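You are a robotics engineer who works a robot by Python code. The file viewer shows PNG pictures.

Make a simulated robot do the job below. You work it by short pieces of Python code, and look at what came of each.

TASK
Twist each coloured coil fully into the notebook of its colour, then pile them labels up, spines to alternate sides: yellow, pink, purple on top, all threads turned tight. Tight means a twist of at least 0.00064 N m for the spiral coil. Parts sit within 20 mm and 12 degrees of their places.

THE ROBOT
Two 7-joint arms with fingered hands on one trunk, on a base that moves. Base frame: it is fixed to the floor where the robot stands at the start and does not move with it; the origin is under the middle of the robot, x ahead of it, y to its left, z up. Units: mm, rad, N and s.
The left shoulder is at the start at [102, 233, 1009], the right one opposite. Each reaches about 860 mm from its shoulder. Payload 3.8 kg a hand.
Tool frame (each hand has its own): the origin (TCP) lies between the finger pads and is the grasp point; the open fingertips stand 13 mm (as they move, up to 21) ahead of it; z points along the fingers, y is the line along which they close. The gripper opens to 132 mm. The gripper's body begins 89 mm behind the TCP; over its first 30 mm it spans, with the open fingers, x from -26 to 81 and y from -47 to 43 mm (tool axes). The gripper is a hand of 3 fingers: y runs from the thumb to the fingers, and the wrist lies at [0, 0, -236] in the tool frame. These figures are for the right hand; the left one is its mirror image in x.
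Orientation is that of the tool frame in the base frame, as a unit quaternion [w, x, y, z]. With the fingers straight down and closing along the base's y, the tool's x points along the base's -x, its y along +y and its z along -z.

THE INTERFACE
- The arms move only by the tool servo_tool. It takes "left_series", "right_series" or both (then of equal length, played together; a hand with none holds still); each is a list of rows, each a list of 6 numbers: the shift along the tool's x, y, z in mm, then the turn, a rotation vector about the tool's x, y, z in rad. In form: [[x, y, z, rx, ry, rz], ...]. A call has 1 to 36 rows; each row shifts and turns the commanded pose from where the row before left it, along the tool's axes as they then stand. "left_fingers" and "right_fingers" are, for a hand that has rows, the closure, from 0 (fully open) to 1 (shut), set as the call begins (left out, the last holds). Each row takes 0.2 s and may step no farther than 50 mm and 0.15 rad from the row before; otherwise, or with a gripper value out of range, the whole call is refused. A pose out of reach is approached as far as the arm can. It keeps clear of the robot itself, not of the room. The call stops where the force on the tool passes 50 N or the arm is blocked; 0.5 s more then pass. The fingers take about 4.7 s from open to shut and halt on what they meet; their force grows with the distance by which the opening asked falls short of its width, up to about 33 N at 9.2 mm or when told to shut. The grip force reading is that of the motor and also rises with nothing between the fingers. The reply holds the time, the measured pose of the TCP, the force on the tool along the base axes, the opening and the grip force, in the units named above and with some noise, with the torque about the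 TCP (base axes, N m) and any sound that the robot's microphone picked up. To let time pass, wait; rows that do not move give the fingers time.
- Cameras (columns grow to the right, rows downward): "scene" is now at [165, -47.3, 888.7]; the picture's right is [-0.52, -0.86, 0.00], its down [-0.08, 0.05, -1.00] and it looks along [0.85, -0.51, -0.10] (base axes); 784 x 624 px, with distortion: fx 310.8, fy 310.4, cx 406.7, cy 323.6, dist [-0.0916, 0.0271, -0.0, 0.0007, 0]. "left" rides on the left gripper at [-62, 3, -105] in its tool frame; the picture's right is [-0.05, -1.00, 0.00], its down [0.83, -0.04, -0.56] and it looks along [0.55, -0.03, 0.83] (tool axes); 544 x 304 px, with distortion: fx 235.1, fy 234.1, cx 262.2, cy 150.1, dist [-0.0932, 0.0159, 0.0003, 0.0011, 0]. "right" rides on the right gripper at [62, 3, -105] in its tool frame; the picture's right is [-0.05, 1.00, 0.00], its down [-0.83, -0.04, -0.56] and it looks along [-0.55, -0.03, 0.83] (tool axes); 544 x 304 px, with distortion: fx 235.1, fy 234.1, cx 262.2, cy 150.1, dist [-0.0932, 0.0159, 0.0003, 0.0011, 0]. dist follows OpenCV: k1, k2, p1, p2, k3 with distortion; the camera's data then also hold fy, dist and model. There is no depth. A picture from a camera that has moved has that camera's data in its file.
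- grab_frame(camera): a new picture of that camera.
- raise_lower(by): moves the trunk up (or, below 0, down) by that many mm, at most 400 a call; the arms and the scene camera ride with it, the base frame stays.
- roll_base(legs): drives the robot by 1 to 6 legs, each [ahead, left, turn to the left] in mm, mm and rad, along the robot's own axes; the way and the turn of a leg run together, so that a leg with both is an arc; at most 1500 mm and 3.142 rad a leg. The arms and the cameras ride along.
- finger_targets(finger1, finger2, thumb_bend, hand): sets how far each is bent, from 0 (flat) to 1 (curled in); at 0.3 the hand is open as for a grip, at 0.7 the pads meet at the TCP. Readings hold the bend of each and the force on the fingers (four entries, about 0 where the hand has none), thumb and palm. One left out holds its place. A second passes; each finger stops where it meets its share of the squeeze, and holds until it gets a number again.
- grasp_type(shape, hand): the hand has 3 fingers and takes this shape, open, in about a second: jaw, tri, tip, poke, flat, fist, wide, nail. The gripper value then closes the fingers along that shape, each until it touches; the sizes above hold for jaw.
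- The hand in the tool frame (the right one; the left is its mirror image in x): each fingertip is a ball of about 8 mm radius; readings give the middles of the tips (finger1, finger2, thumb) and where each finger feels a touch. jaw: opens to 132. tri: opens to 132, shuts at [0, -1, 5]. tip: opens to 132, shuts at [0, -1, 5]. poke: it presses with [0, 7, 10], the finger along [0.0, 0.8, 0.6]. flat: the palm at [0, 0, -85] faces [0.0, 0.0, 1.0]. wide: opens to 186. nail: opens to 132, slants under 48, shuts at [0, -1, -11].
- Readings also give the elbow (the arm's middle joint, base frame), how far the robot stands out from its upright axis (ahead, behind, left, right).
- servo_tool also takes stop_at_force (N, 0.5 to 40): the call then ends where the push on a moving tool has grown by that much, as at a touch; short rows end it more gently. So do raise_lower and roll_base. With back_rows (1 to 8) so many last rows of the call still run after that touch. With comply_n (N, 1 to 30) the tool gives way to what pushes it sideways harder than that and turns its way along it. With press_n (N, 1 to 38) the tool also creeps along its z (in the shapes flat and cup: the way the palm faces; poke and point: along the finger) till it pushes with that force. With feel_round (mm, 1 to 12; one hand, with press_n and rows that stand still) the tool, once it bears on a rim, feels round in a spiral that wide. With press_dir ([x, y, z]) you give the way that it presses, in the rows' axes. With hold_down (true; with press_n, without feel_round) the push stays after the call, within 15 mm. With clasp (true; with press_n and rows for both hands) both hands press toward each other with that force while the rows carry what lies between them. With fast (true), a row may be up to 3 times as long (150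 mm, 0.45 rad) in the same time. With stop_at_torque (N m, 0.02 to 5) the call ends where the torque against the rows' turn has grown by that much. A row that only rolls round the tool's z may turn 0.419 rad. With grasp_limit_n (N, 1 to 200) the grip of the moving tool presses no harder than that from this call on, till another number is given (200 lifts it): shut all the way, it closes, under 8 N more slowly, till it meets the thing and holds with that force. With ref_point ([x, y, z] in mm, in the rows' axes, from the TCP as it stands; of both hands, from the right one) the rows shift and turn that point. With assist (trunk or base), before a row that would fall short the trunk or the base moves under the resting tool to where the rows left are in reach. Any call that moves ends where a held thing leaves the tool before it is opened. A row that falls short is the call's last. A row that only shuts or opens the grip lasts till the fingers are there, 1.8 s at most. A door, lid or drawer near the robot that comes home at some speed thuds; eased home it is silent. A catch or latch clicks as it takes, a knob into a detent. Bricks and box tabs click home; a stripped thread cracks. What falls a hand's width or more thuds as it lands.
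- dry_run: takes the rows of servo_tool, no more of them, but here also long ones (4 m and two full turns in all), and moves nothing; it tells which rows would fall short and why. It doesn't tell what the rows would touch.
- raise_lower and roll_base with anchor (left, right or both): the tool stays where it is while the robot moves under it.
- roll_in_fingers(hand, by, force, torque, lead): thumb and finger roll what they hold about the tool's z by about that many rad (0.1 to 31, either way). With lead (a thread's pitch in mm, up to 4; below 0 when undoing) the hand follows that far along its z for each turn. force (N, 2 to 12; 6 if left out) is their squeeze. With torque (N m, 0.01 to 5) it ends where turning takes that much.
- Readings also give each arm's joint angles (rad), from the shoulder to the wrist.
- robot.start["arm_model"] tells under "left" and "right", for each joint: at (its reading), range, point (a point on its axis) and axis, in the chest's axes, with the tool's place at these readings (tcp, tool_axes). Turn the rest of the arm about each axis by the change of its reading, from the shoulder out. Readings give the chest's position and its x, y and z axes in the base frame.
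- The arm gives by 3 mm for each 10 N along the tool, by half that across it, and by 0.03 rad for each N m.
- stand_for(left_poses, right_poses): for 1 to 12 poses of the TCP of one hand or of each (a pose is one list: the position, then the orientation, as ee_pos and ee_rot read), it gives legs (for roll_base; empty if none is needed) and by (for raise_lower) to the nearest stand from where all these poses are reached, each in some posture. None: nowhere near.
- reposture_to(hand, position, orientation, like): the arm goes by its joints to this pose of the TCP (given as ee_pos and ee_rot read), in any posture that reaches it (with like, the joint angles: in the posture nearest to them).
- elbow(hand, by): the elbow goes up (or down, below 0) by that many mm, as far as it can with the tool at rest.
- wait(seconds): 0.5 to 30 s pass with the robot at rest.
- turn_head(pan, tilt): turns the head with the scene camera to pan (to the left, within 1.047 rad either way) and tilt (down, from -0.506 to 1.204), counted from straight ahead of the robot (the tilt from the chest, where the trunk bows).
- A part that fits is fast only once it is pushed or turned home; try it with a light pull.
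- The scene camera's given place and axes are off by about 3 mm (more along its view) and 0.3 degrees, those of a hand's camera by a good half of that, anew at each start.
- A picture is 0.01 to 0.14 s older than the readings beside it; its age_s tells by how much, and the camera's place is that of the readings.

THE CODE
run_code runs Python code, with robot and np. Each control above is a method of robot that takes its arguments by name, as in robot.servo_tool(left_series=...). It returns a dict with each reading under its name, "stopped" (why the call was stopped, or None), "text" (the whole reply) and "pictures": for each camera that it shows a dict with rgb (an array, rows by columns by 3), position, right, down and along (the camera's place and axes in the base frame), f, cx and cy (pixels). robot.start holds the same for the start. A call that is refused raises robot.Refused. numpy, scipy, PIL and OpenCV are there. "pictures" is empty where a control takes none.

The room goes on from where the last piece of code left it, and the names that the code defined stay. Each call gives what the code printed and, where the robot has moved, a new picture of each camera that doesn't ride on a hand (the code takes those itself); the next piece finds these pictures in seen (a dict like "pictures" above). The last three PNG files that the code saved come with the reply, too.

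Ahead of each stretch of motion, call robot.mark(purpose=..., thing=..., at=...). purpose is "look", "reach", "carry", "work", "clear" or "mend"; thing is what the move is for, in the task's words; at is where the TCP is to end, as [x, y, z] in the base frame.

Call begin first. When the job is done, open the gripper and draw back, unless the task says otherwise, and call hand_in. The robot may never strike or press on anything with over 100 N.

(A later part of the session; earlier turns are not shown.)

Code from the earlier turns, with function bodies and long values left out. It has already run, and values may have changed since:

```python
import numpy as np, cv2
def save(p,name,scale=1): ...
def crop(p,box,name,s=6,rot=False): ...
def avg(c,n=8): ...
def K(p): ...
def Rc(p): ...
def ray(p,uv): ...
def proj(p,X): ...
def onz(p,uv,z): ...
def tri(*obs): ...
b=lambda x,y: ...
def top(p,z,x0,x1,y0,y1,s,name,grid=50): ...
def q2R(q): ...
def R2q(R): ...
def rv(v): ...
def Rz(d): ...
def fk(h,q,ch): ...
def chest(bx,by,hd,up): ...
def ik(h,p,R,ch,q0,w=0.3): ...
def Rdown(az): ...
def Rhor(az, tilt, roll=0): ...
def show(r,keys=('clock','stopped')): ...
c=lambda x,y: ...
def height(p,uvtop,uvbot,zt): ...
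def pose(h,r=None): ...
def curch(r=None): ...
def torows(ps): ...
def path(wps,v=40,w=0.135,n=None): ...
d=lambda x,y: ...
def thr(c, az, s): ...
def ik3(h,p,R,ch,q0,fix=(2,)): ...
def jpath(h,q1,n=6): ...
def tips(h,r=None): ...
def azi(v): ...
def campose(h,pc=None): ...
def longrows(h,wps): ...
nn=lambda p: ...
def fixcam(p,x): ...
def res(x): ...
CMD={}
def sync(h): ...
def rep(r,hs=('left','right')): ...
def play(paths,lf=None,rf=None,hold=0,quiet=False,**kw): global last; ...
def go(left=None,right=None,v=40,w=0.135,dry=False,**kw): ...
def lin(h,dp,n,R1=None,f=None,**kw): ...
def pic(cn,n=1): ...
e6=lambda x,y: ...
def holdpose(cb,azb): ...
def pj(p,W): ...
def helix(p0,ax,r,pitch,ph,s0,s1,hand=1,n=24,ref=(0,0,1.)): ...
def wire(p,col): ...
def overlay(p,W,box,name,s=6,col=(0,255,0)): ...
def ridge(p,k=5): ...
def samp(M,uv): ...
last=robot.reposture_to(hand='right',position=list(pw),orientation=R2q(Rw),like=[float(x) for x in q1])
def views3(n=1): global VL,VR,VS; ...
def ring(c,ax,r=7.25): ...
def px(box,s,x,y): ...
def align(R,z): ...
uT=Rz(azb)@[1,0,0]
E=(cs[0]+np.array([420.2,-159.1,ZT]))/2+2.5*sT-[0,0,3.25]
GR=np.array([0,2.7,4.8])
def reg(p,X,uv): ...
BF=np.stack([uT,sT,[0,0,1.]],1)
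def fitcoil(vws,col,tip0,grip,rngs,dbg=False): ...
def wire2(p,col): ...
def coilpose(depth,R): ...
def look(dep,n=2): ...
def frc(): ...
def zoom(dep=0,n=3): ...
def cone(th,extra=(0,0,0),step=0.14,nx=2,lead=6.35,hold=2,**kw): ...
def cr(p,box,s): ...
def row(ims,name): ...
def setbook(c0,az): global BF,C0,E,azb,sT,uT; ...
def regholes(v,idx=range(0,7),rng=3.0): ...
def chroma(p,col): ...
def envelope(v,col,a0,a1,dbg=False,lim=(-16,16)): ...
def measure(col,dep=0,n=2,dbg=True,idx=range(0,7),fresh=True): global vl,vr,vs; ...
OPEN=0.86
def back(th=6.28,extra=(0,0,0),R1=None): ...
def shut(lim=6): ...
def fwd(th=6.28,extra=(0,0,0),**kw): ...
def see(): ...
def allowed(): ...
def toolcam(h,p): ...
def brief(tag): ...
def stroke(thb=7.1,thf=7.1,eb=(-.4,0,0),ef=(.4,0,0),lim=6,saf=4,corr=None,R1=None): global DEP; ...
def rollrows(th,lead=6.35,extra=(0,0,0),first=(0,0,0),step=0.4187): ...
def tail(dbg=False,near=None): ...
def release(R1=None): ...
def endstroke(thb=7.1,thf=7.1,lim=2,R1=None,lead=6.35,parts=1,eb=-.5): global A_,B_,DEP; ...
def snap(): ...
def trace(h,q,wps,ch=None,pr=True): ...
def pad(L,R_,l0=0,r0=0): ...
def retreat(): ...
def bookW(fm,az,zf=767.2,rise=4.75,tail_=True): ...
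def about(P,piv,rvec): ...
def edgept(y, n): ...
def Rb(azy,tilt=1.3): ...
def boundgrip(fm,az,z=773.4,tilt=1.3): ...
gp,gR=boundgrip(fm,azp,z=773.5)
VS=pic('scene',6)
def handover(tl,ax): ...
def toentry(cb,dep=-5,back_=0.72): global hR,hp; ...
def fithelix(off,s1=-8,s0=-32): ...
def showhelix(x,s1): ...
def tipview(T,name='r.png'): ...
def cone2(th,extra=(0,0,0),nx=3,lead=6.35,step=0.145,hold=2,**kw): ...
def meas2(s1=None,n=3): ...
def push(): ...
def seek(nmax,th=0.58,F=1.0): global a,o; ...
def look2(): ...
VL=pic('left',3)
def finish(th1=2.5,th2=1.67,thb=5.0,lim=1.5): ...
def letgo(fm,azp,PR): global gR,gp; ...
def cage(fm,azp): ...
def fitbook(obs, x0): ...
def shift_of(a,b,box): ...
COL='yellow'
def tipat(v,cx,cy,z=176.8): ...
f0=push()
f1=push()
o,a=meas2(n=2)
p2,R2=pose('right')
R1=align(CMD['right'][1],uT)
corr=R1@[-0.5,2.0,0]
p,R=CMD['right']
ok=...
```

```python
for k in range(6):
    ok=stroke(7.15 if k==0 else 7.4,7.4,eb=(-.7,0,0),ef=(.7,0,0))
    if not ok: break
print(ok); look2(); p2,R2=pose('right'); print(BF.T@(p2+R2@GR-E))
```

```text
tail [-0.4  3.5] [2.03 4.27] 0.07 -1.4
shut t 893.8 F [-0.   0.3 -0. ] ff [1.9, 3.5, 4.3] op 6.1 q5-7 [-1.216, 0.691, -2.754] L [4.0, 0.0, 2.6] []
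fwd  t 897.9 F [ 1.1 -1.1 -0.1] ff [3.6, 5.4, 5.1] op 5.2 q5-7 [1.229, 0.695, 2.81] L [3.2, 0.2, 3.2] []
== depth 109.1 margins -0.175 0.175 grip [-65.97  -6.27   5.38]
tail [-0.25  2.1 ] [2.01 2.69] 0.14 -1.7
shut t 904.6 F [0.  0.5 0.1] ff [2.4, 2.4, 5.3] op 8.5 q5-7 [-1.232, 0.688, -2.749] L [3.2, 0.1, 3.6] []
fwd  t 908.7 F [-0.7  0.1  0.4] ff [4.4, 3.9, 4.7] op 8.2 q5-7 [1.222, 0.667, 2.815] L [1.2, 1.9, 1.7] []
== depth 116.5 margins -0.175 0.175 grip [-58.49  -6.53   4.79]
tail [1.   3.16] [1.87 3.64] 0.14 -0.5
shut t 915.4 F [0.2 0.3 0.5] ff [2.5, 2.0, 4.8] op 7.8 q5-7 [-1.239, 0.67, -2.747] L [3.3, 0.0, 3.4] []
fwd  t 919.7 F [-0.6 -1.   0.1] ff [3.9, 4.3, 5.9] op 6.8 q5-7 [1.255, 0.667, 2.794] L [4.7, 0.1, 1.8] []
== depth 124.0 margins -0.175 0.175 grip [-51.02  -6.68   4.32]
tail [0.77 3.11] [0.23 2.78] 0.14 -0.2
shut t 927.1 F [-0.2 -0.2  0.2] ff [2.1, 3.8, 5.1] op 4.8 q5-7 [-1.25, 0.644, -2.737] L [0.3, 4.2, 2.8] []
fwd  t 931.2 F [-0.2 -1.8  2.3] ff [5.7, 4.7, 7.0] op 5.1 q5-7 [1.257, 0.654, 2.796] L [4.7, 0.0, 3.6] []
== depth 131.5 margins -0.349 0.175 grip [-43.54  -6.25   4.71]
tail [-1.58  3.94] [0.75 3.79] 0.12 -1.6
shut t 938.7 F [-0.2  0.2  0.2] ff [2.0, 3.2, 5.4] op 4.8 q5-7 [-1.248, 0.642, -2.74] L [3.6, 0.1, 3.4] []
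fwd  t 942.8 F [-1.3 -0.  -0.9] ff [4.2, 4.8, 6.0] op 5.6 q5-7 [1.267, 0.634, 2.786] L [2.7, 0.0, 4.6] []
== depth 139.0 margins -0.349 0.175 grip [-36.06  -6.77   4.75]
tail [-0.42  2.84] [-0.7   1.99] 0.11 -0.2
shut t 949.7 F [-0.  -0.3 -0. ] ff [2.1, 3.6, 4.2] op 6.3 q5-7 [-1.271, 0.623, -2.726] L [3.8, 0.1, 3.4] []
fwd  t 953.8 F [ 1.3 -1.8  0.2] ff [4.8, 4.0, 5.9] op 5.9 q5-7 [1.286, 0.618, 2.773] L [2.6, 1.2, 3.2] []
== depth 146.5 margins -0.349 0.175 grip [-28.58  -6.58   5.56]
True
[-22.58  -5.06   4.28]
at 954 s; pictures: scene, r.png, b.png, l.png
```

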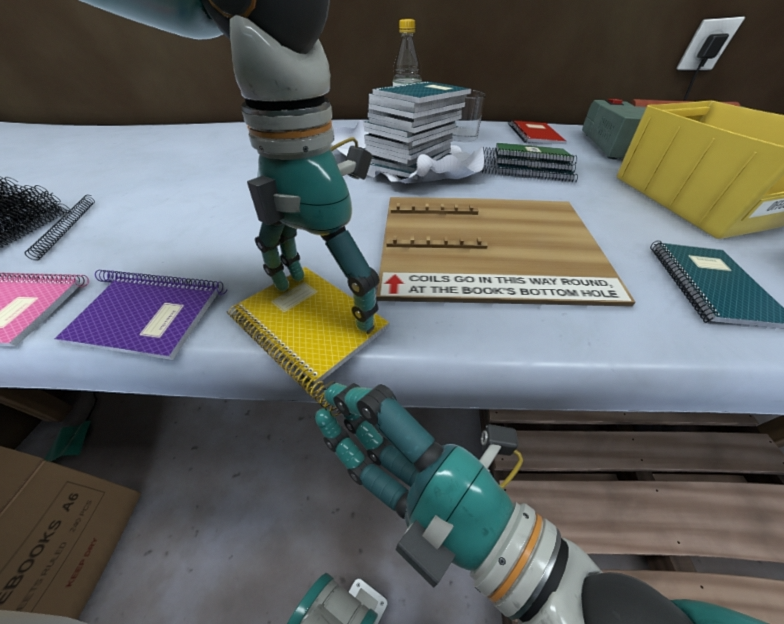

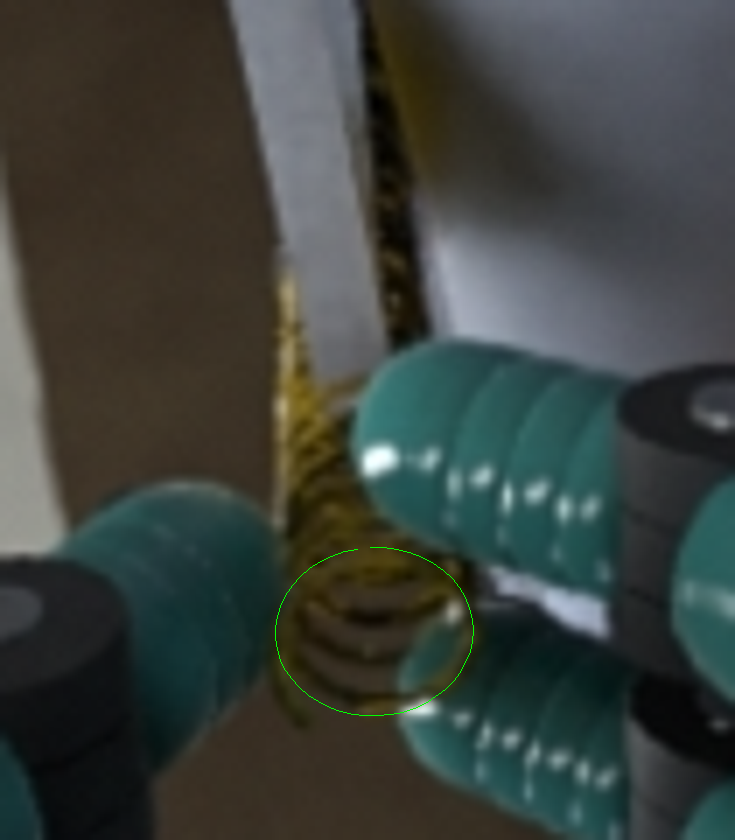

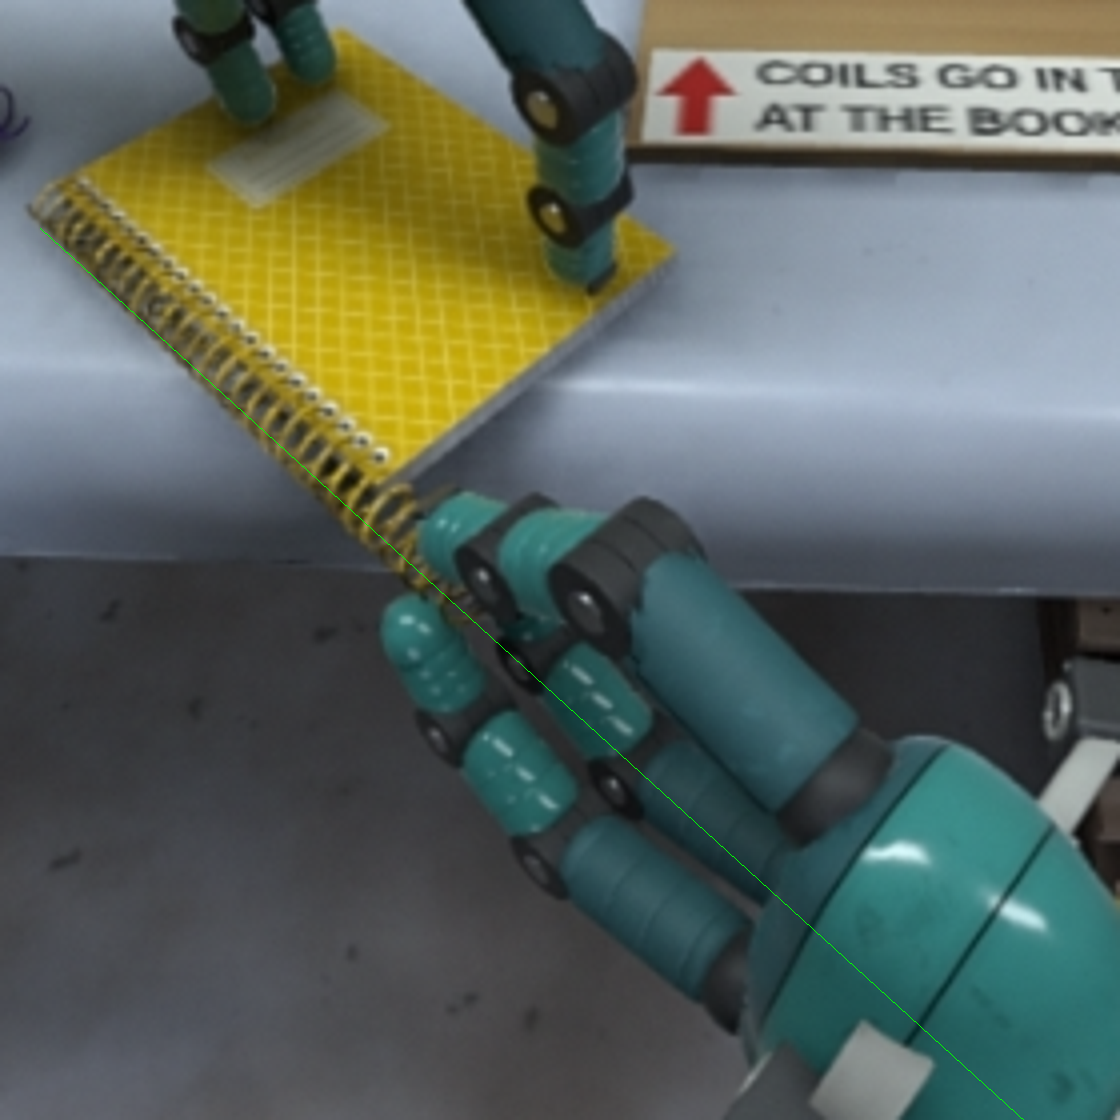

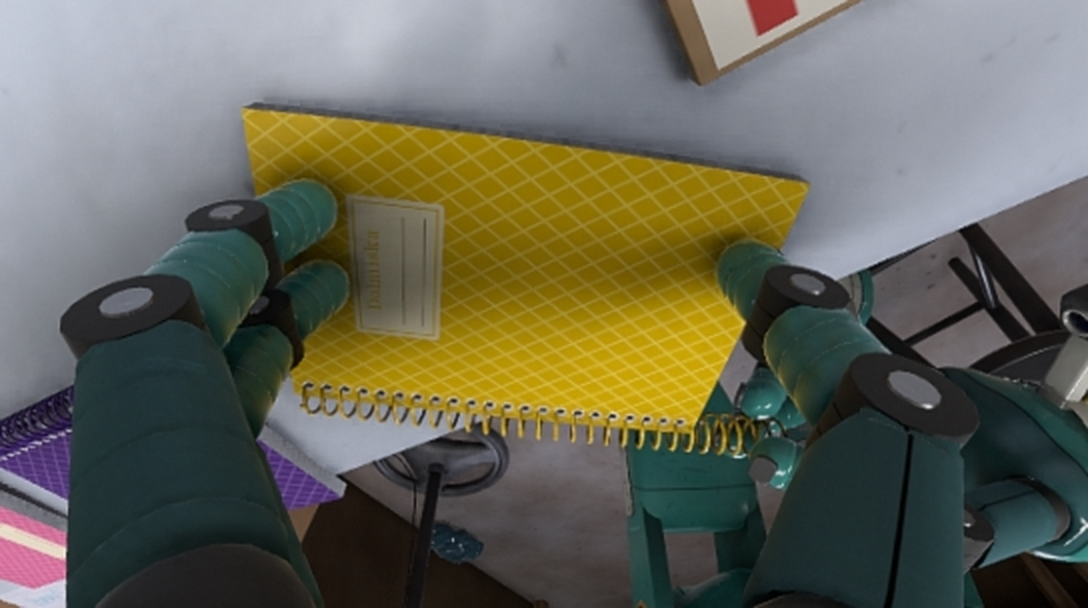

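```python
def snap(): return cr(pic('right'),(245,95,295,170),5), cr(pic('scene',3),(212,283,262,333),7)
print(finish(th1=6.68,th2=0.83,thb=7.5))
```

```text
tail [-0.33  3.66] [2.05 4.06] 0.13 -1.1
shut t 960.7 F [ 0.  -0.1  0.1] ff [0.8, 2.1, 3.2] op 6.2 q5-7 [-1.295, 0.632, -2.819] L [1.1, 2.7, 2.0] []
fwd  t 964.4 F [-1.3 -0.6  0.6] ff [2.0, 1.1, 2.6] op 5.0 q5-7 [1.147, 0.515, 2.023] L [5.3, 0.0, 2.0] []
fwd  t 965.3 F [-0.6  0.   0.6] ff [1.8, 1.2, 2.6] op 4.8 q5-7 [1.278, 0.599, 2.786] L [0.1, 3.3, 3.1] []
(0.175, -6.283)
True
at 965 s; pictures: scene, a.png, b.png
```

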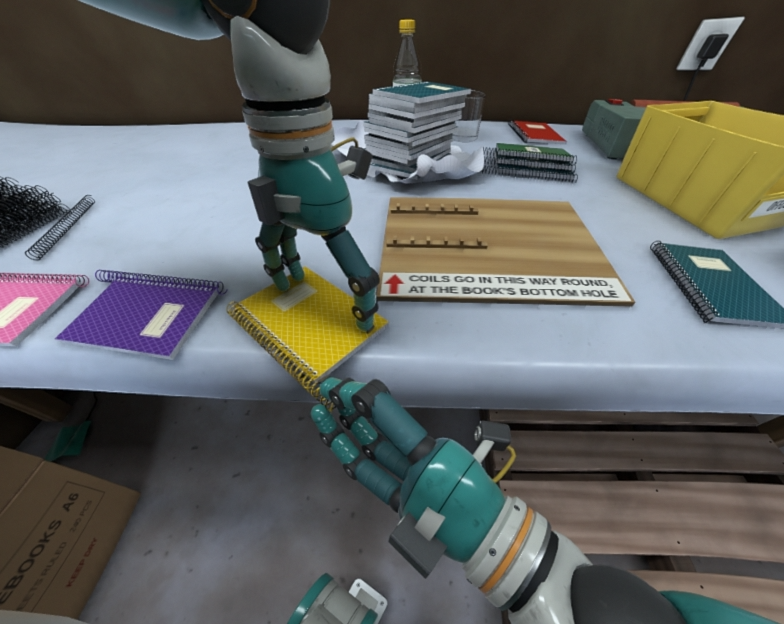

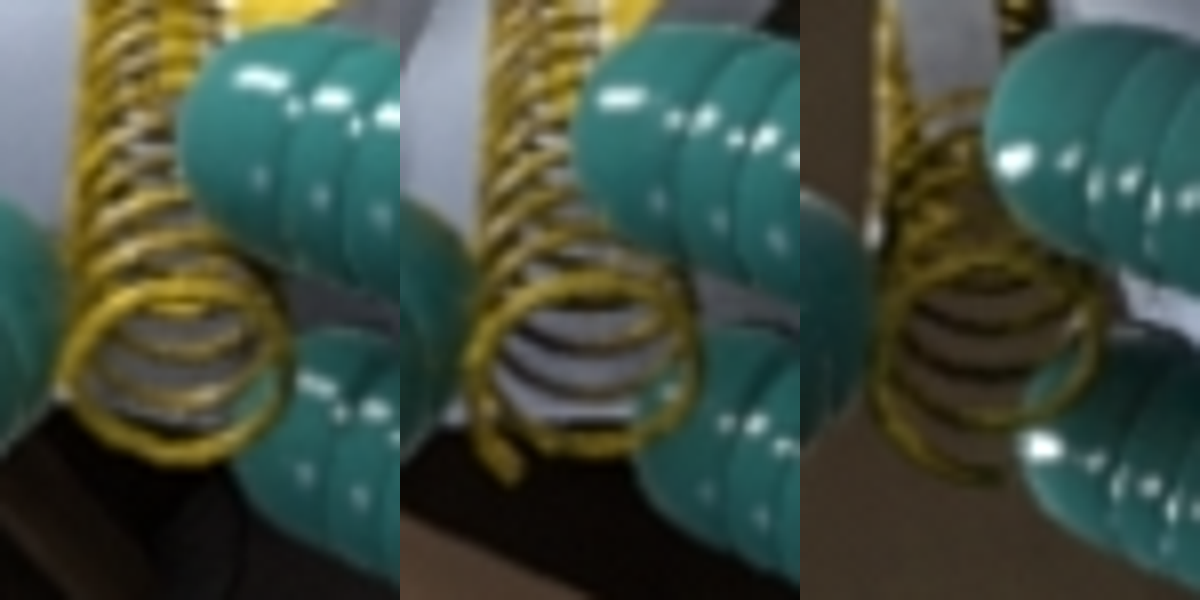

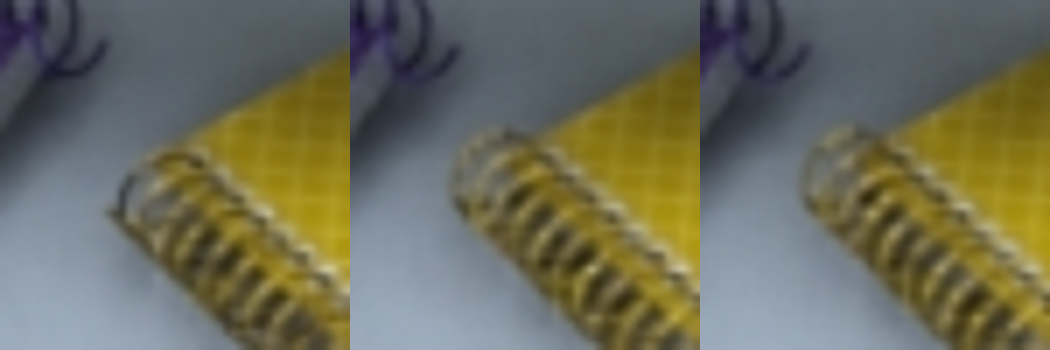

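```python
views3(3); YEL_TIGHT=(VS,VL); save(VL,'l.png',3); crop(VS,(210,240,410,420),'c.png',5)
```

```text
at 965 s; pictures: l.png, c.png
```

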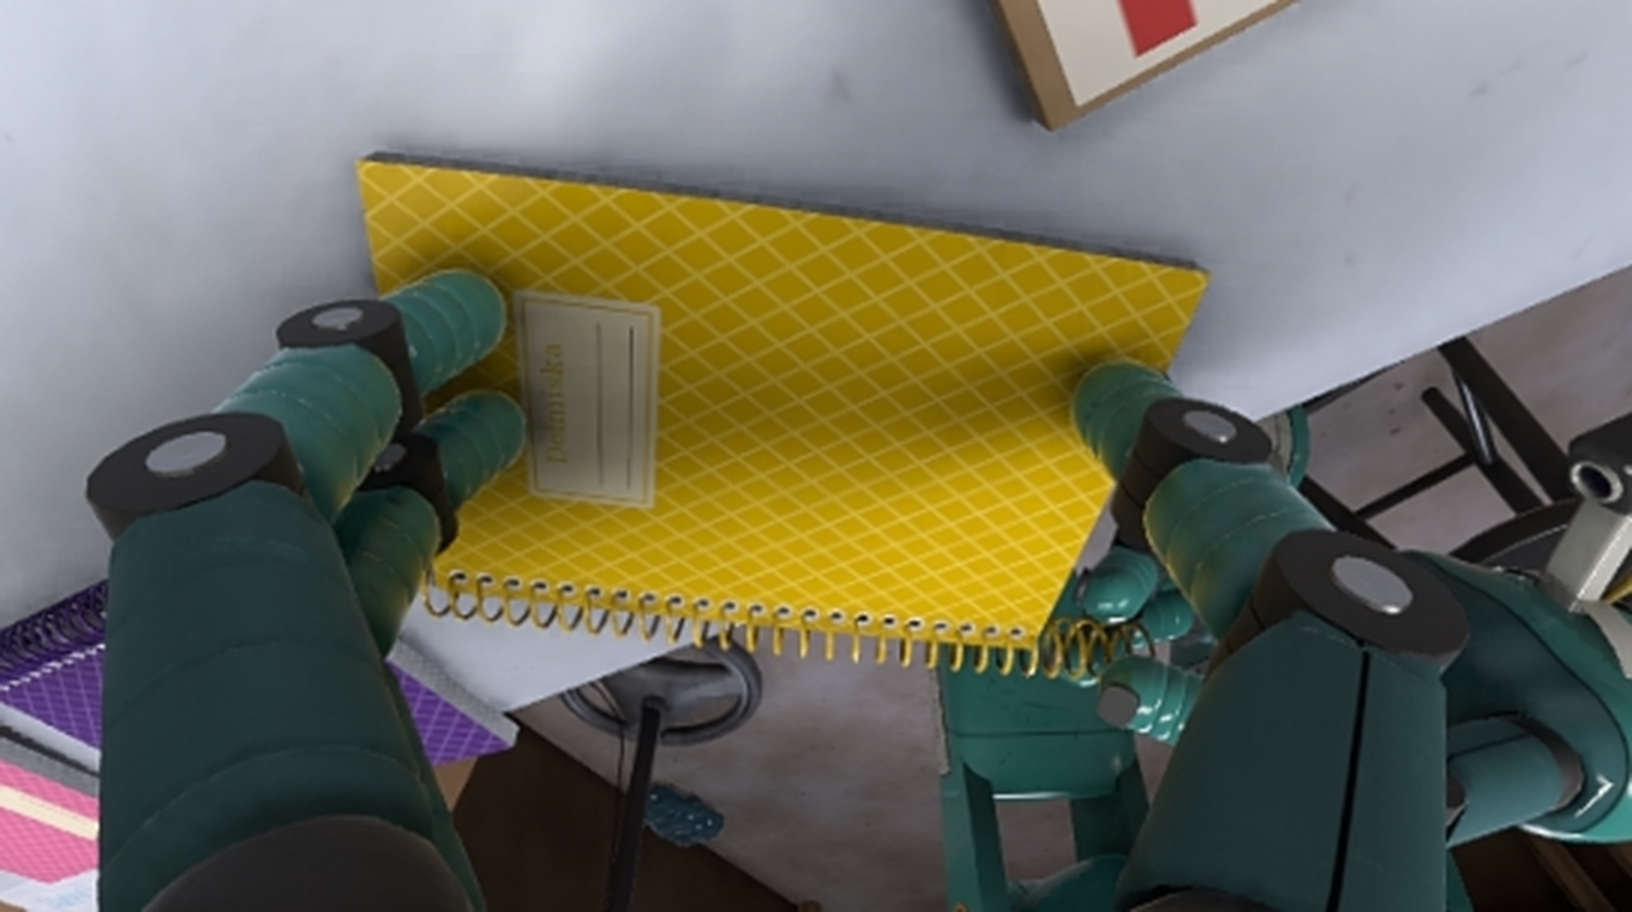

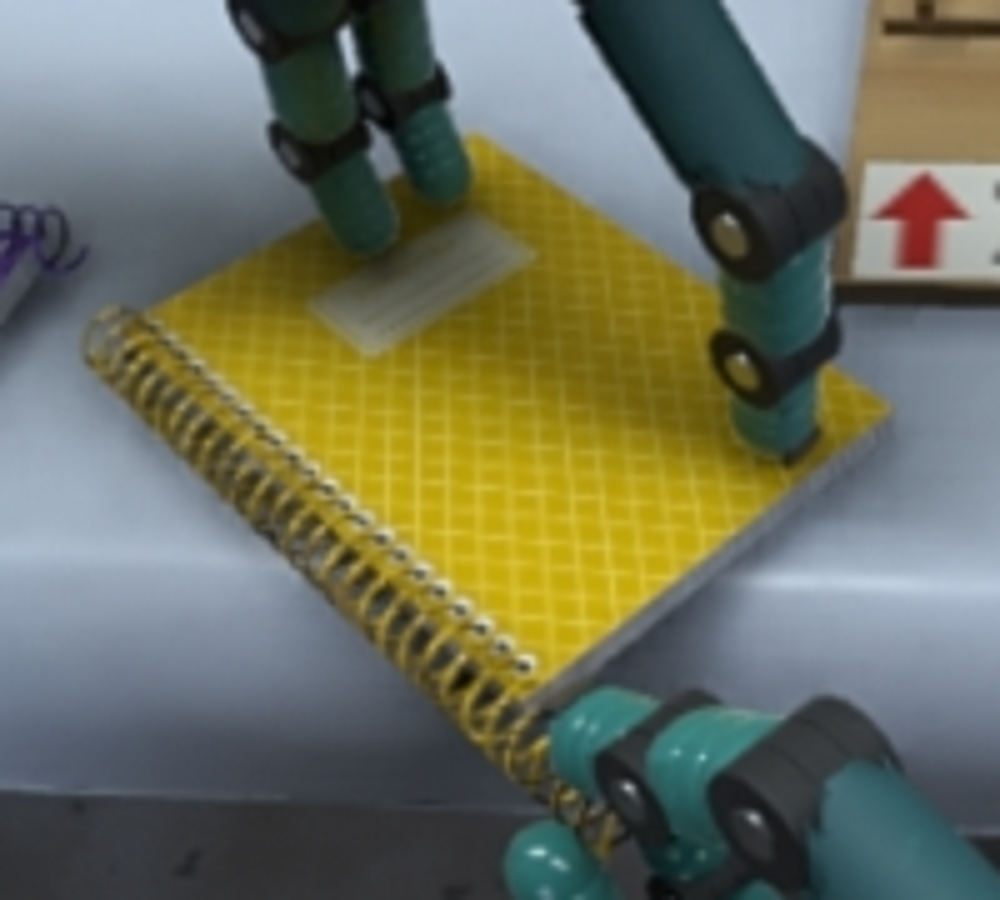

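```python
bx=(210,240,410,420)
TF=tri([(VL,d(357,160)),(VS,px(bx,5,472,132))]) if False else None
```

```text
at 965 s; pictures: none, as the robot has not moved
```

```python
bx=(210,240,410,420)
TF,e1=tri((VL,d(357,160)),(VS,px(bx,5,472,132))); BF,e2=tri((VL,d(1211,273)),(VS,px(bx,5,893,408)))
print(TF,e1,BF,e2,np.linalg.norm(TF-BF))
fm=(TF+BF)/2; azp=azi(TF-BF); print(fm,azp,COL)
rep(last)
print(CMD)
W=bookW(fm,azp,zf=fm[2],rise=2)
overlay(VS,W,bx,'a.png',5); overlay(VL,W,(0,0,544,304),'b.png',3)
```

```text
[584.25 -74.4  766.98] [0.2, 0.2] [ 512.3  -199.86  767.25] [0.2, 0.2] 144.62827343224825
[ 548.28 -137.13  767.12] 60.1686324371165 yellow
t 965.3 ["right joints allow a turn about the tool's z of: [0.175, -6.283]"]
  left ee_pos: [522.2, -126.5, 781.7]; wrist_force: [0.5, -0.7, 6.5]; still pressing with: 7; moment: [0.02, 0.02, -0.04]; opening: 97.7; grip_force: 0.1; bend: [0.4, 0.4, 0.4]; finger forces: [0.1, 3.3, 0.0, 0.0, 3.1, 0.1]; fingertips: [[-12.4, 57.2, 4.9], [11.9, 57.6, 4.8], [-0.1, -57.3, 4.1]]; touch: [-, [10.8, 60.8, 14.0], [-1.8, -64.4, 13.1]]; joint angles: [0.93, 1.237, -1.1, 2.231, -1.95, 1.407, -0.398]; elbow: [521.4, 157.7, 1088.3]
   meas-cmd [-0.31 -0.49  0.92] [-0.1   0.08 -0.36]
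  right ee_pos: [412.1, -176.1, 771.7]; wrist_force: [-0.3, -0.5, 0.6]; moment: [-0.03, -0.04, 0.0]; opening: 4.8; grip_force: 2.0; bend: [0.68, 0.67, 0.69]; finger forces: [1.8, 1.2, 0.0, 0.0, 2.6, 0.0]; fingertips: [[12.3, 11.4, 5.9], [-11.8, 12.9, 5.9], [0.2, -11.5, 5.0]]; touch: [[7.5, 7.4, 5.9], [-6.8, 7.9, 4.4], [-0.1, -4.4, 5.0]]; joint angles: [0.963, 0.468, -1.829, 1.677, 1.278, 0.599, 2.786]; elbow: [236.8, -619.4, 938.8]
   meas-cmd [1.72 4.61 0.07] [-0.28 -0.05 -0.31]
{'left': (array([ 522.51, -126.01,  780.78]), array([[-0.9 ,  0.43, -0.04],
       [ 0.42,  0.9 ,  0.03],
       [ 0.05,  0.01, -1.  ]])), 'right': (array([ 410.38, -180.71,  771.63]), array([[ 0.85, -0.18,  0.49],
       [-0.48,  0.1 ,  0.87],
       [-0.21, -0.98, -0.  ]]))}
at 965 s; pictures: a.png, b.png
```

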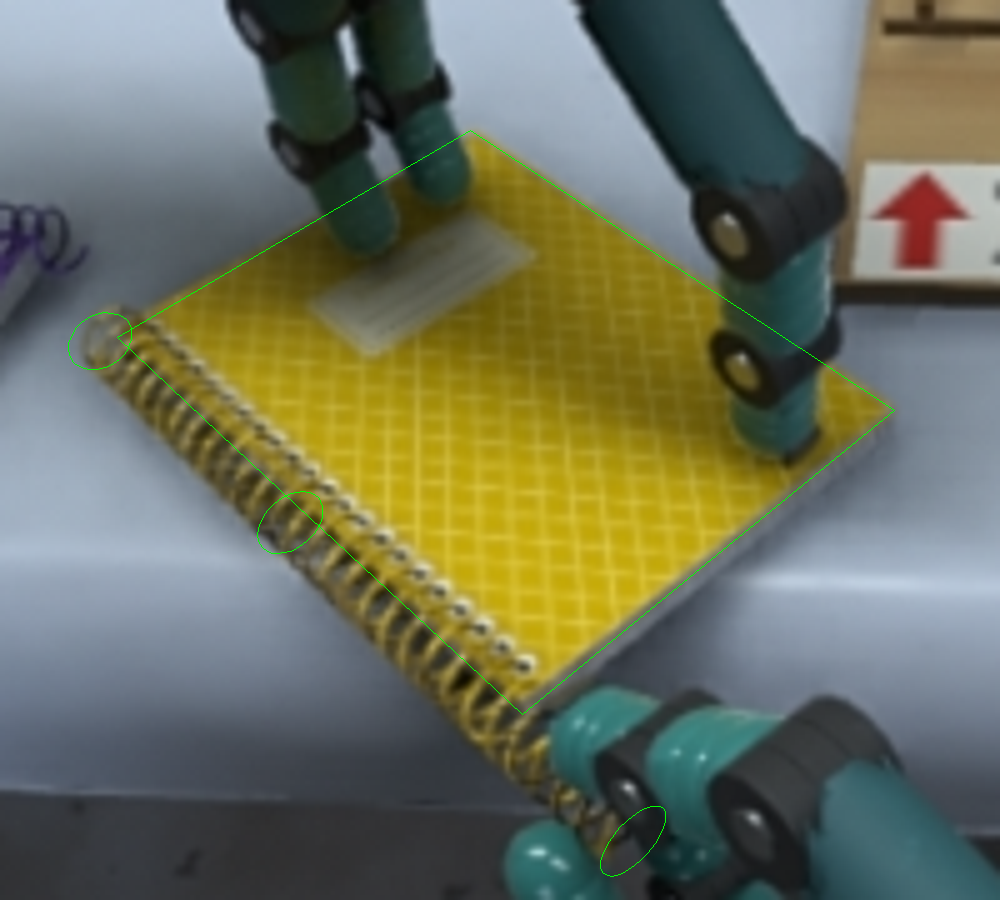

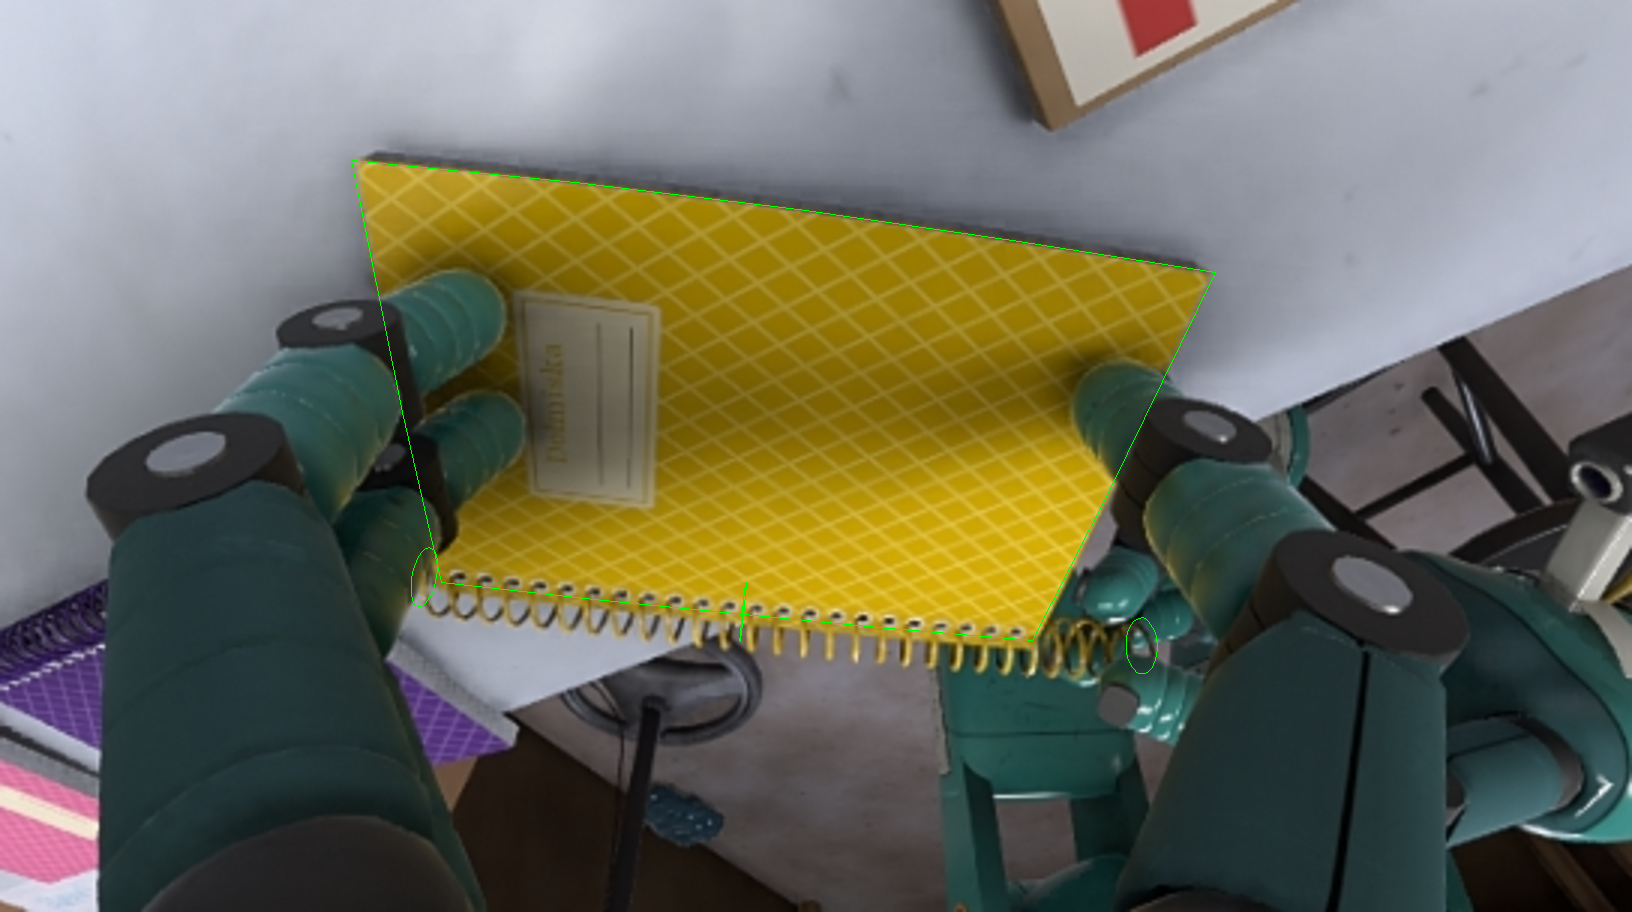

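```python
sync('right'); p,R=CMD['right']; zt=R[:,2]
PR=path([(p,R),(p-35*zt,R),(p-80*zt+[0,-15,25],R)],v=12)
print(len(PR))
ok=letgo(fm,azp,PR); print(ok)
views3(); W=bookW(fm,azp,zf=fm[2],rise=4)
overlay(VS,W,bx,'a.png',5); overlay(VL,W,(0,0,544,304),'b.png',3)
```

```text
11
every row is in reach
left fingertips at the last pose, as now bent (base frame): [[457.0, -71.0, 795.0], [445.0, -92.0, 795.0], [550.0, -139.0, 793.0]]
right fingertips at the last pose, as now bent (base frame): [[384.0, -259.0, 782.0], [364.0, -247.0, 786.0], [378.0, -256.0, 808.0]]
open t 966.7 F -198.2 ff [0.0, 0.0, 0.0] op 29.6 q5-7 [1.278, 0.6, 2.786] L [1.5, 3.3, 2.3] []
t 970.1 ["left joints allow a turn about the tool's z of: [4.189, -2.094]", "right joints allow a turn about the tool's z of: [0.175, -6.283]"]
  left ee_pos: [499.8, -109.8, 798.9]; wrist_force: [0.0, 0.2, 0.3]; moment: [-0.02, 0.0, 0.01]; opening: 98.7; grip_force: 0.0; bend: [0.4, 0.4, 0.4]; finger forces: [0.0, 0.0, 0.0, 0.0, 0.1, 0.1]; fingertips: [[-12.4, 57.2, 5.9], [11.5, 56.9, 5.0], [0.2, -58.7, 4.2]]; joint angles: [0.763, 1.281, -0.908, 2.37, -1.984, 1.475, 1.117]; elbow: [500.6, 185.7, 1076.9]
   meas-cmd [-0.96  1.24 -1.3 ] [-0.13  0.49  0.09]
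  right ee_pos: [373.1, -258.7, 796.1]; wrist_force: [0.6, 0.1, 0.2]; moment: [-0.02, 0.02, 0.03]; opening: 29.3; grip_force: 0.0; bend: [0.61, 0.61, 0.61]; finger forces: [0.0, 0.0, 0.1, 0.0, 0.1, 0.0]; fingertips: [[11.7, 23.4, 6.6], [-12.2, 23.2, 4.6], [0.5, -24.3, 3.6]]; joint angles: [1.023, 0.742, -1.927, 1.899, 1.192, 0.686, 2.831]; elbow: [211.0, -695.8, 981.4]
   meas-cmd [ 0.4   1.22 -0.74] [-0.01  0.1  -0.01]
True
at 970 s; pictures: scene, a.png, b.png
```

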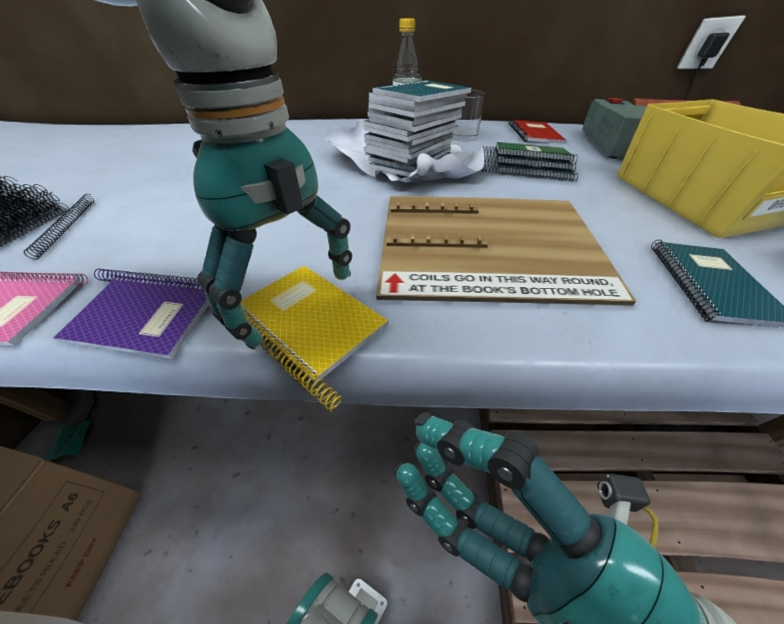

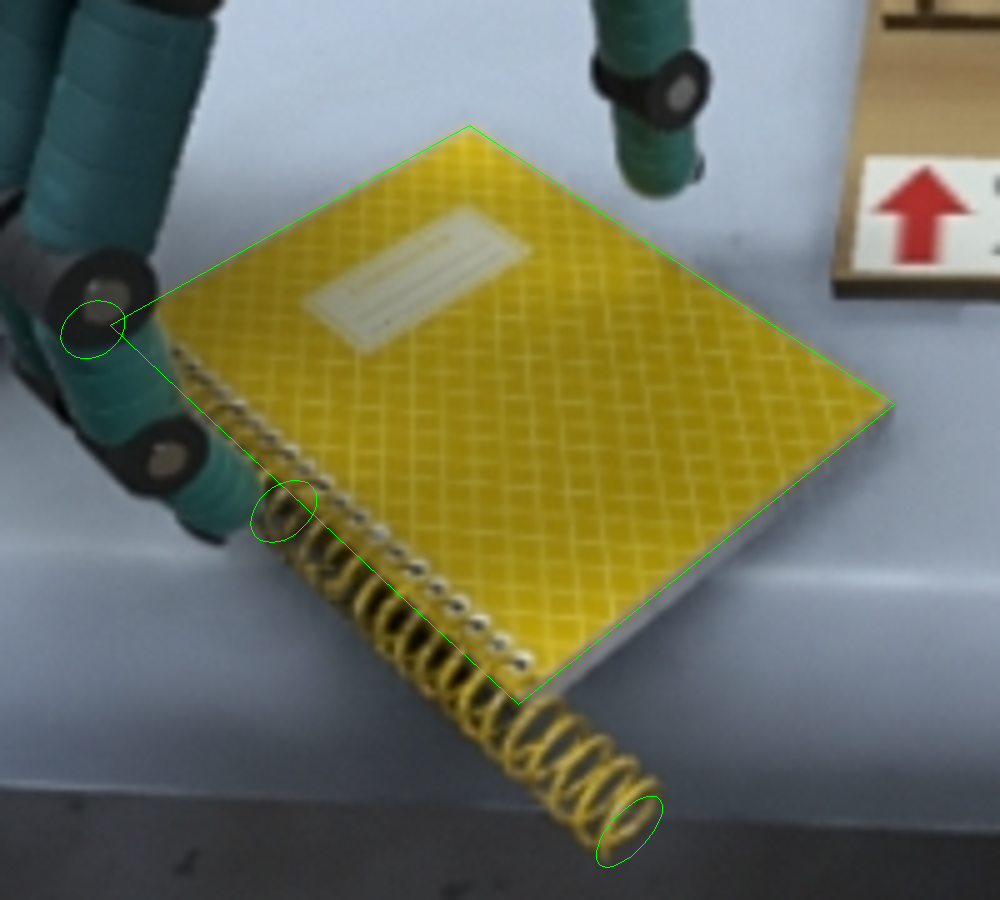

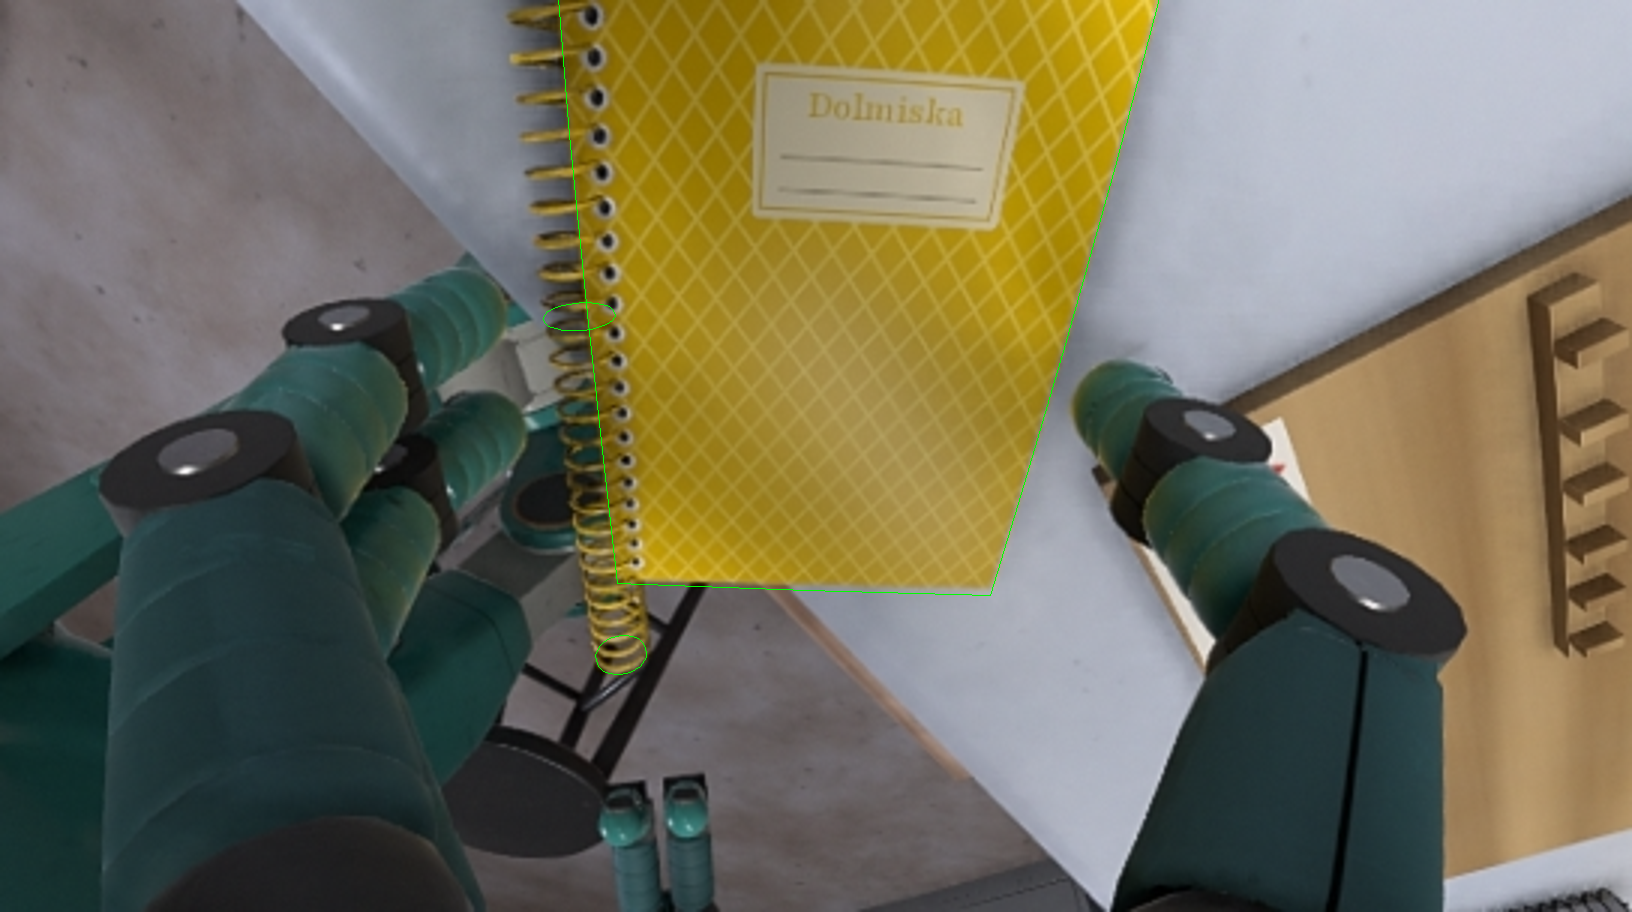

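```python
YEL_FREE=VL
robot.mark(purpose='reach',thing='yellow notebook',at=[float(x) for x in gp])
ok=cage(fm,azp); print(ok); print(tips('left'))
views3()
# board edge and purple corner from the scene picture
print([onz(VS,uv,768).round(1) for uv in [(377,293),(389.5,197)]])
top(VS,765,380,800,-260,400,2,'a.png'); save(VL,'b.png',3) if False else overlay(VL,W,(0,0,544,304),'b.png',3)
```

```text
t 972.0 ["left joints allow a turn about the tool's z of: [4.189, -2.269]"]
  left ee_pos: [502.7, -111.6, 774.1]; wrist_force: [0.3, 0.3, 1.6]; mean force: [-0.3, 0.21, 1.9]; moment: [-0.07, -0.1, 0.02]; opening: 113.6; grip_force: 0.0; bend: [0.36, 0.36, 0.36]; finger forces: [0.0, 0.0, 0.0, 0.0, 2.1, 0.1]; fingertips: [[-12.4, 65.1, 6.3], [12.0, 65.0, 5.3], [-0.4, -65.9, 3.9]]; touch: [-, -, [1.9, -71.6, 12.0]]; joint angles: [0.737, 1.237, -0.948, 2.323, -2.066, 1.459, 1.1]; elbow: [496.3, 176.6, 1063.1]
   meas-cmd [ 1.07 -0.07  0.8 ] [ 0.17 -0.25 -0.43]
[[ 452.63  -68.01  769.18]
 [ 440.44  -89.15  770.07]
 [ 559.76 -144.39  768.86]]
t 973.5 ["left joints allow a turn about the tool's z of: [4.189, -2.269]"]
  left ee_pos: [502.6, -111.6, 774.2]; wrist_force: [0.9, -0.7, 1.8]; mean force: [0.37, -0.28, 2.66]; moment: [-0.06, -0.1, 0.01]; opening: 103.1; grip_force: 0.0; bend: [0.39, 0.39, 0.39]; finger forces: [1.7, 2.0, 0.0, 0.1, 5.0, 0.1]; fingertips: [[-12.0, 58.7, 5.5], [12.5, 58.8, 4.9], [0.0, -62.1, 5.0]]; touch: [[-11.7, 53.9, 6.2], [10.4, 52.2, 5.7], [0.8, -57.8, 7.7]]; joint angles: [0.735, 1.237, -0.948, 2.325, -2.066, 1.457, 1.1]; elbow: [498.0, 180.0, 1059.5]
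   meas-cmd [ 0.97 -0.07  0.9 ] [ 0.17 -0.25 -0.43]
True
[[ 457.87  -71.59  769.95]
 [ 445.45  -92.71  770.44]
 [ 556.16 -142.81  767.94]]
[array([ 549.4, -178.8,  768. ]), array([ 776.9, -141.4,  768. ])]
at 974 s; pictures: scene, a.png, b.png
```

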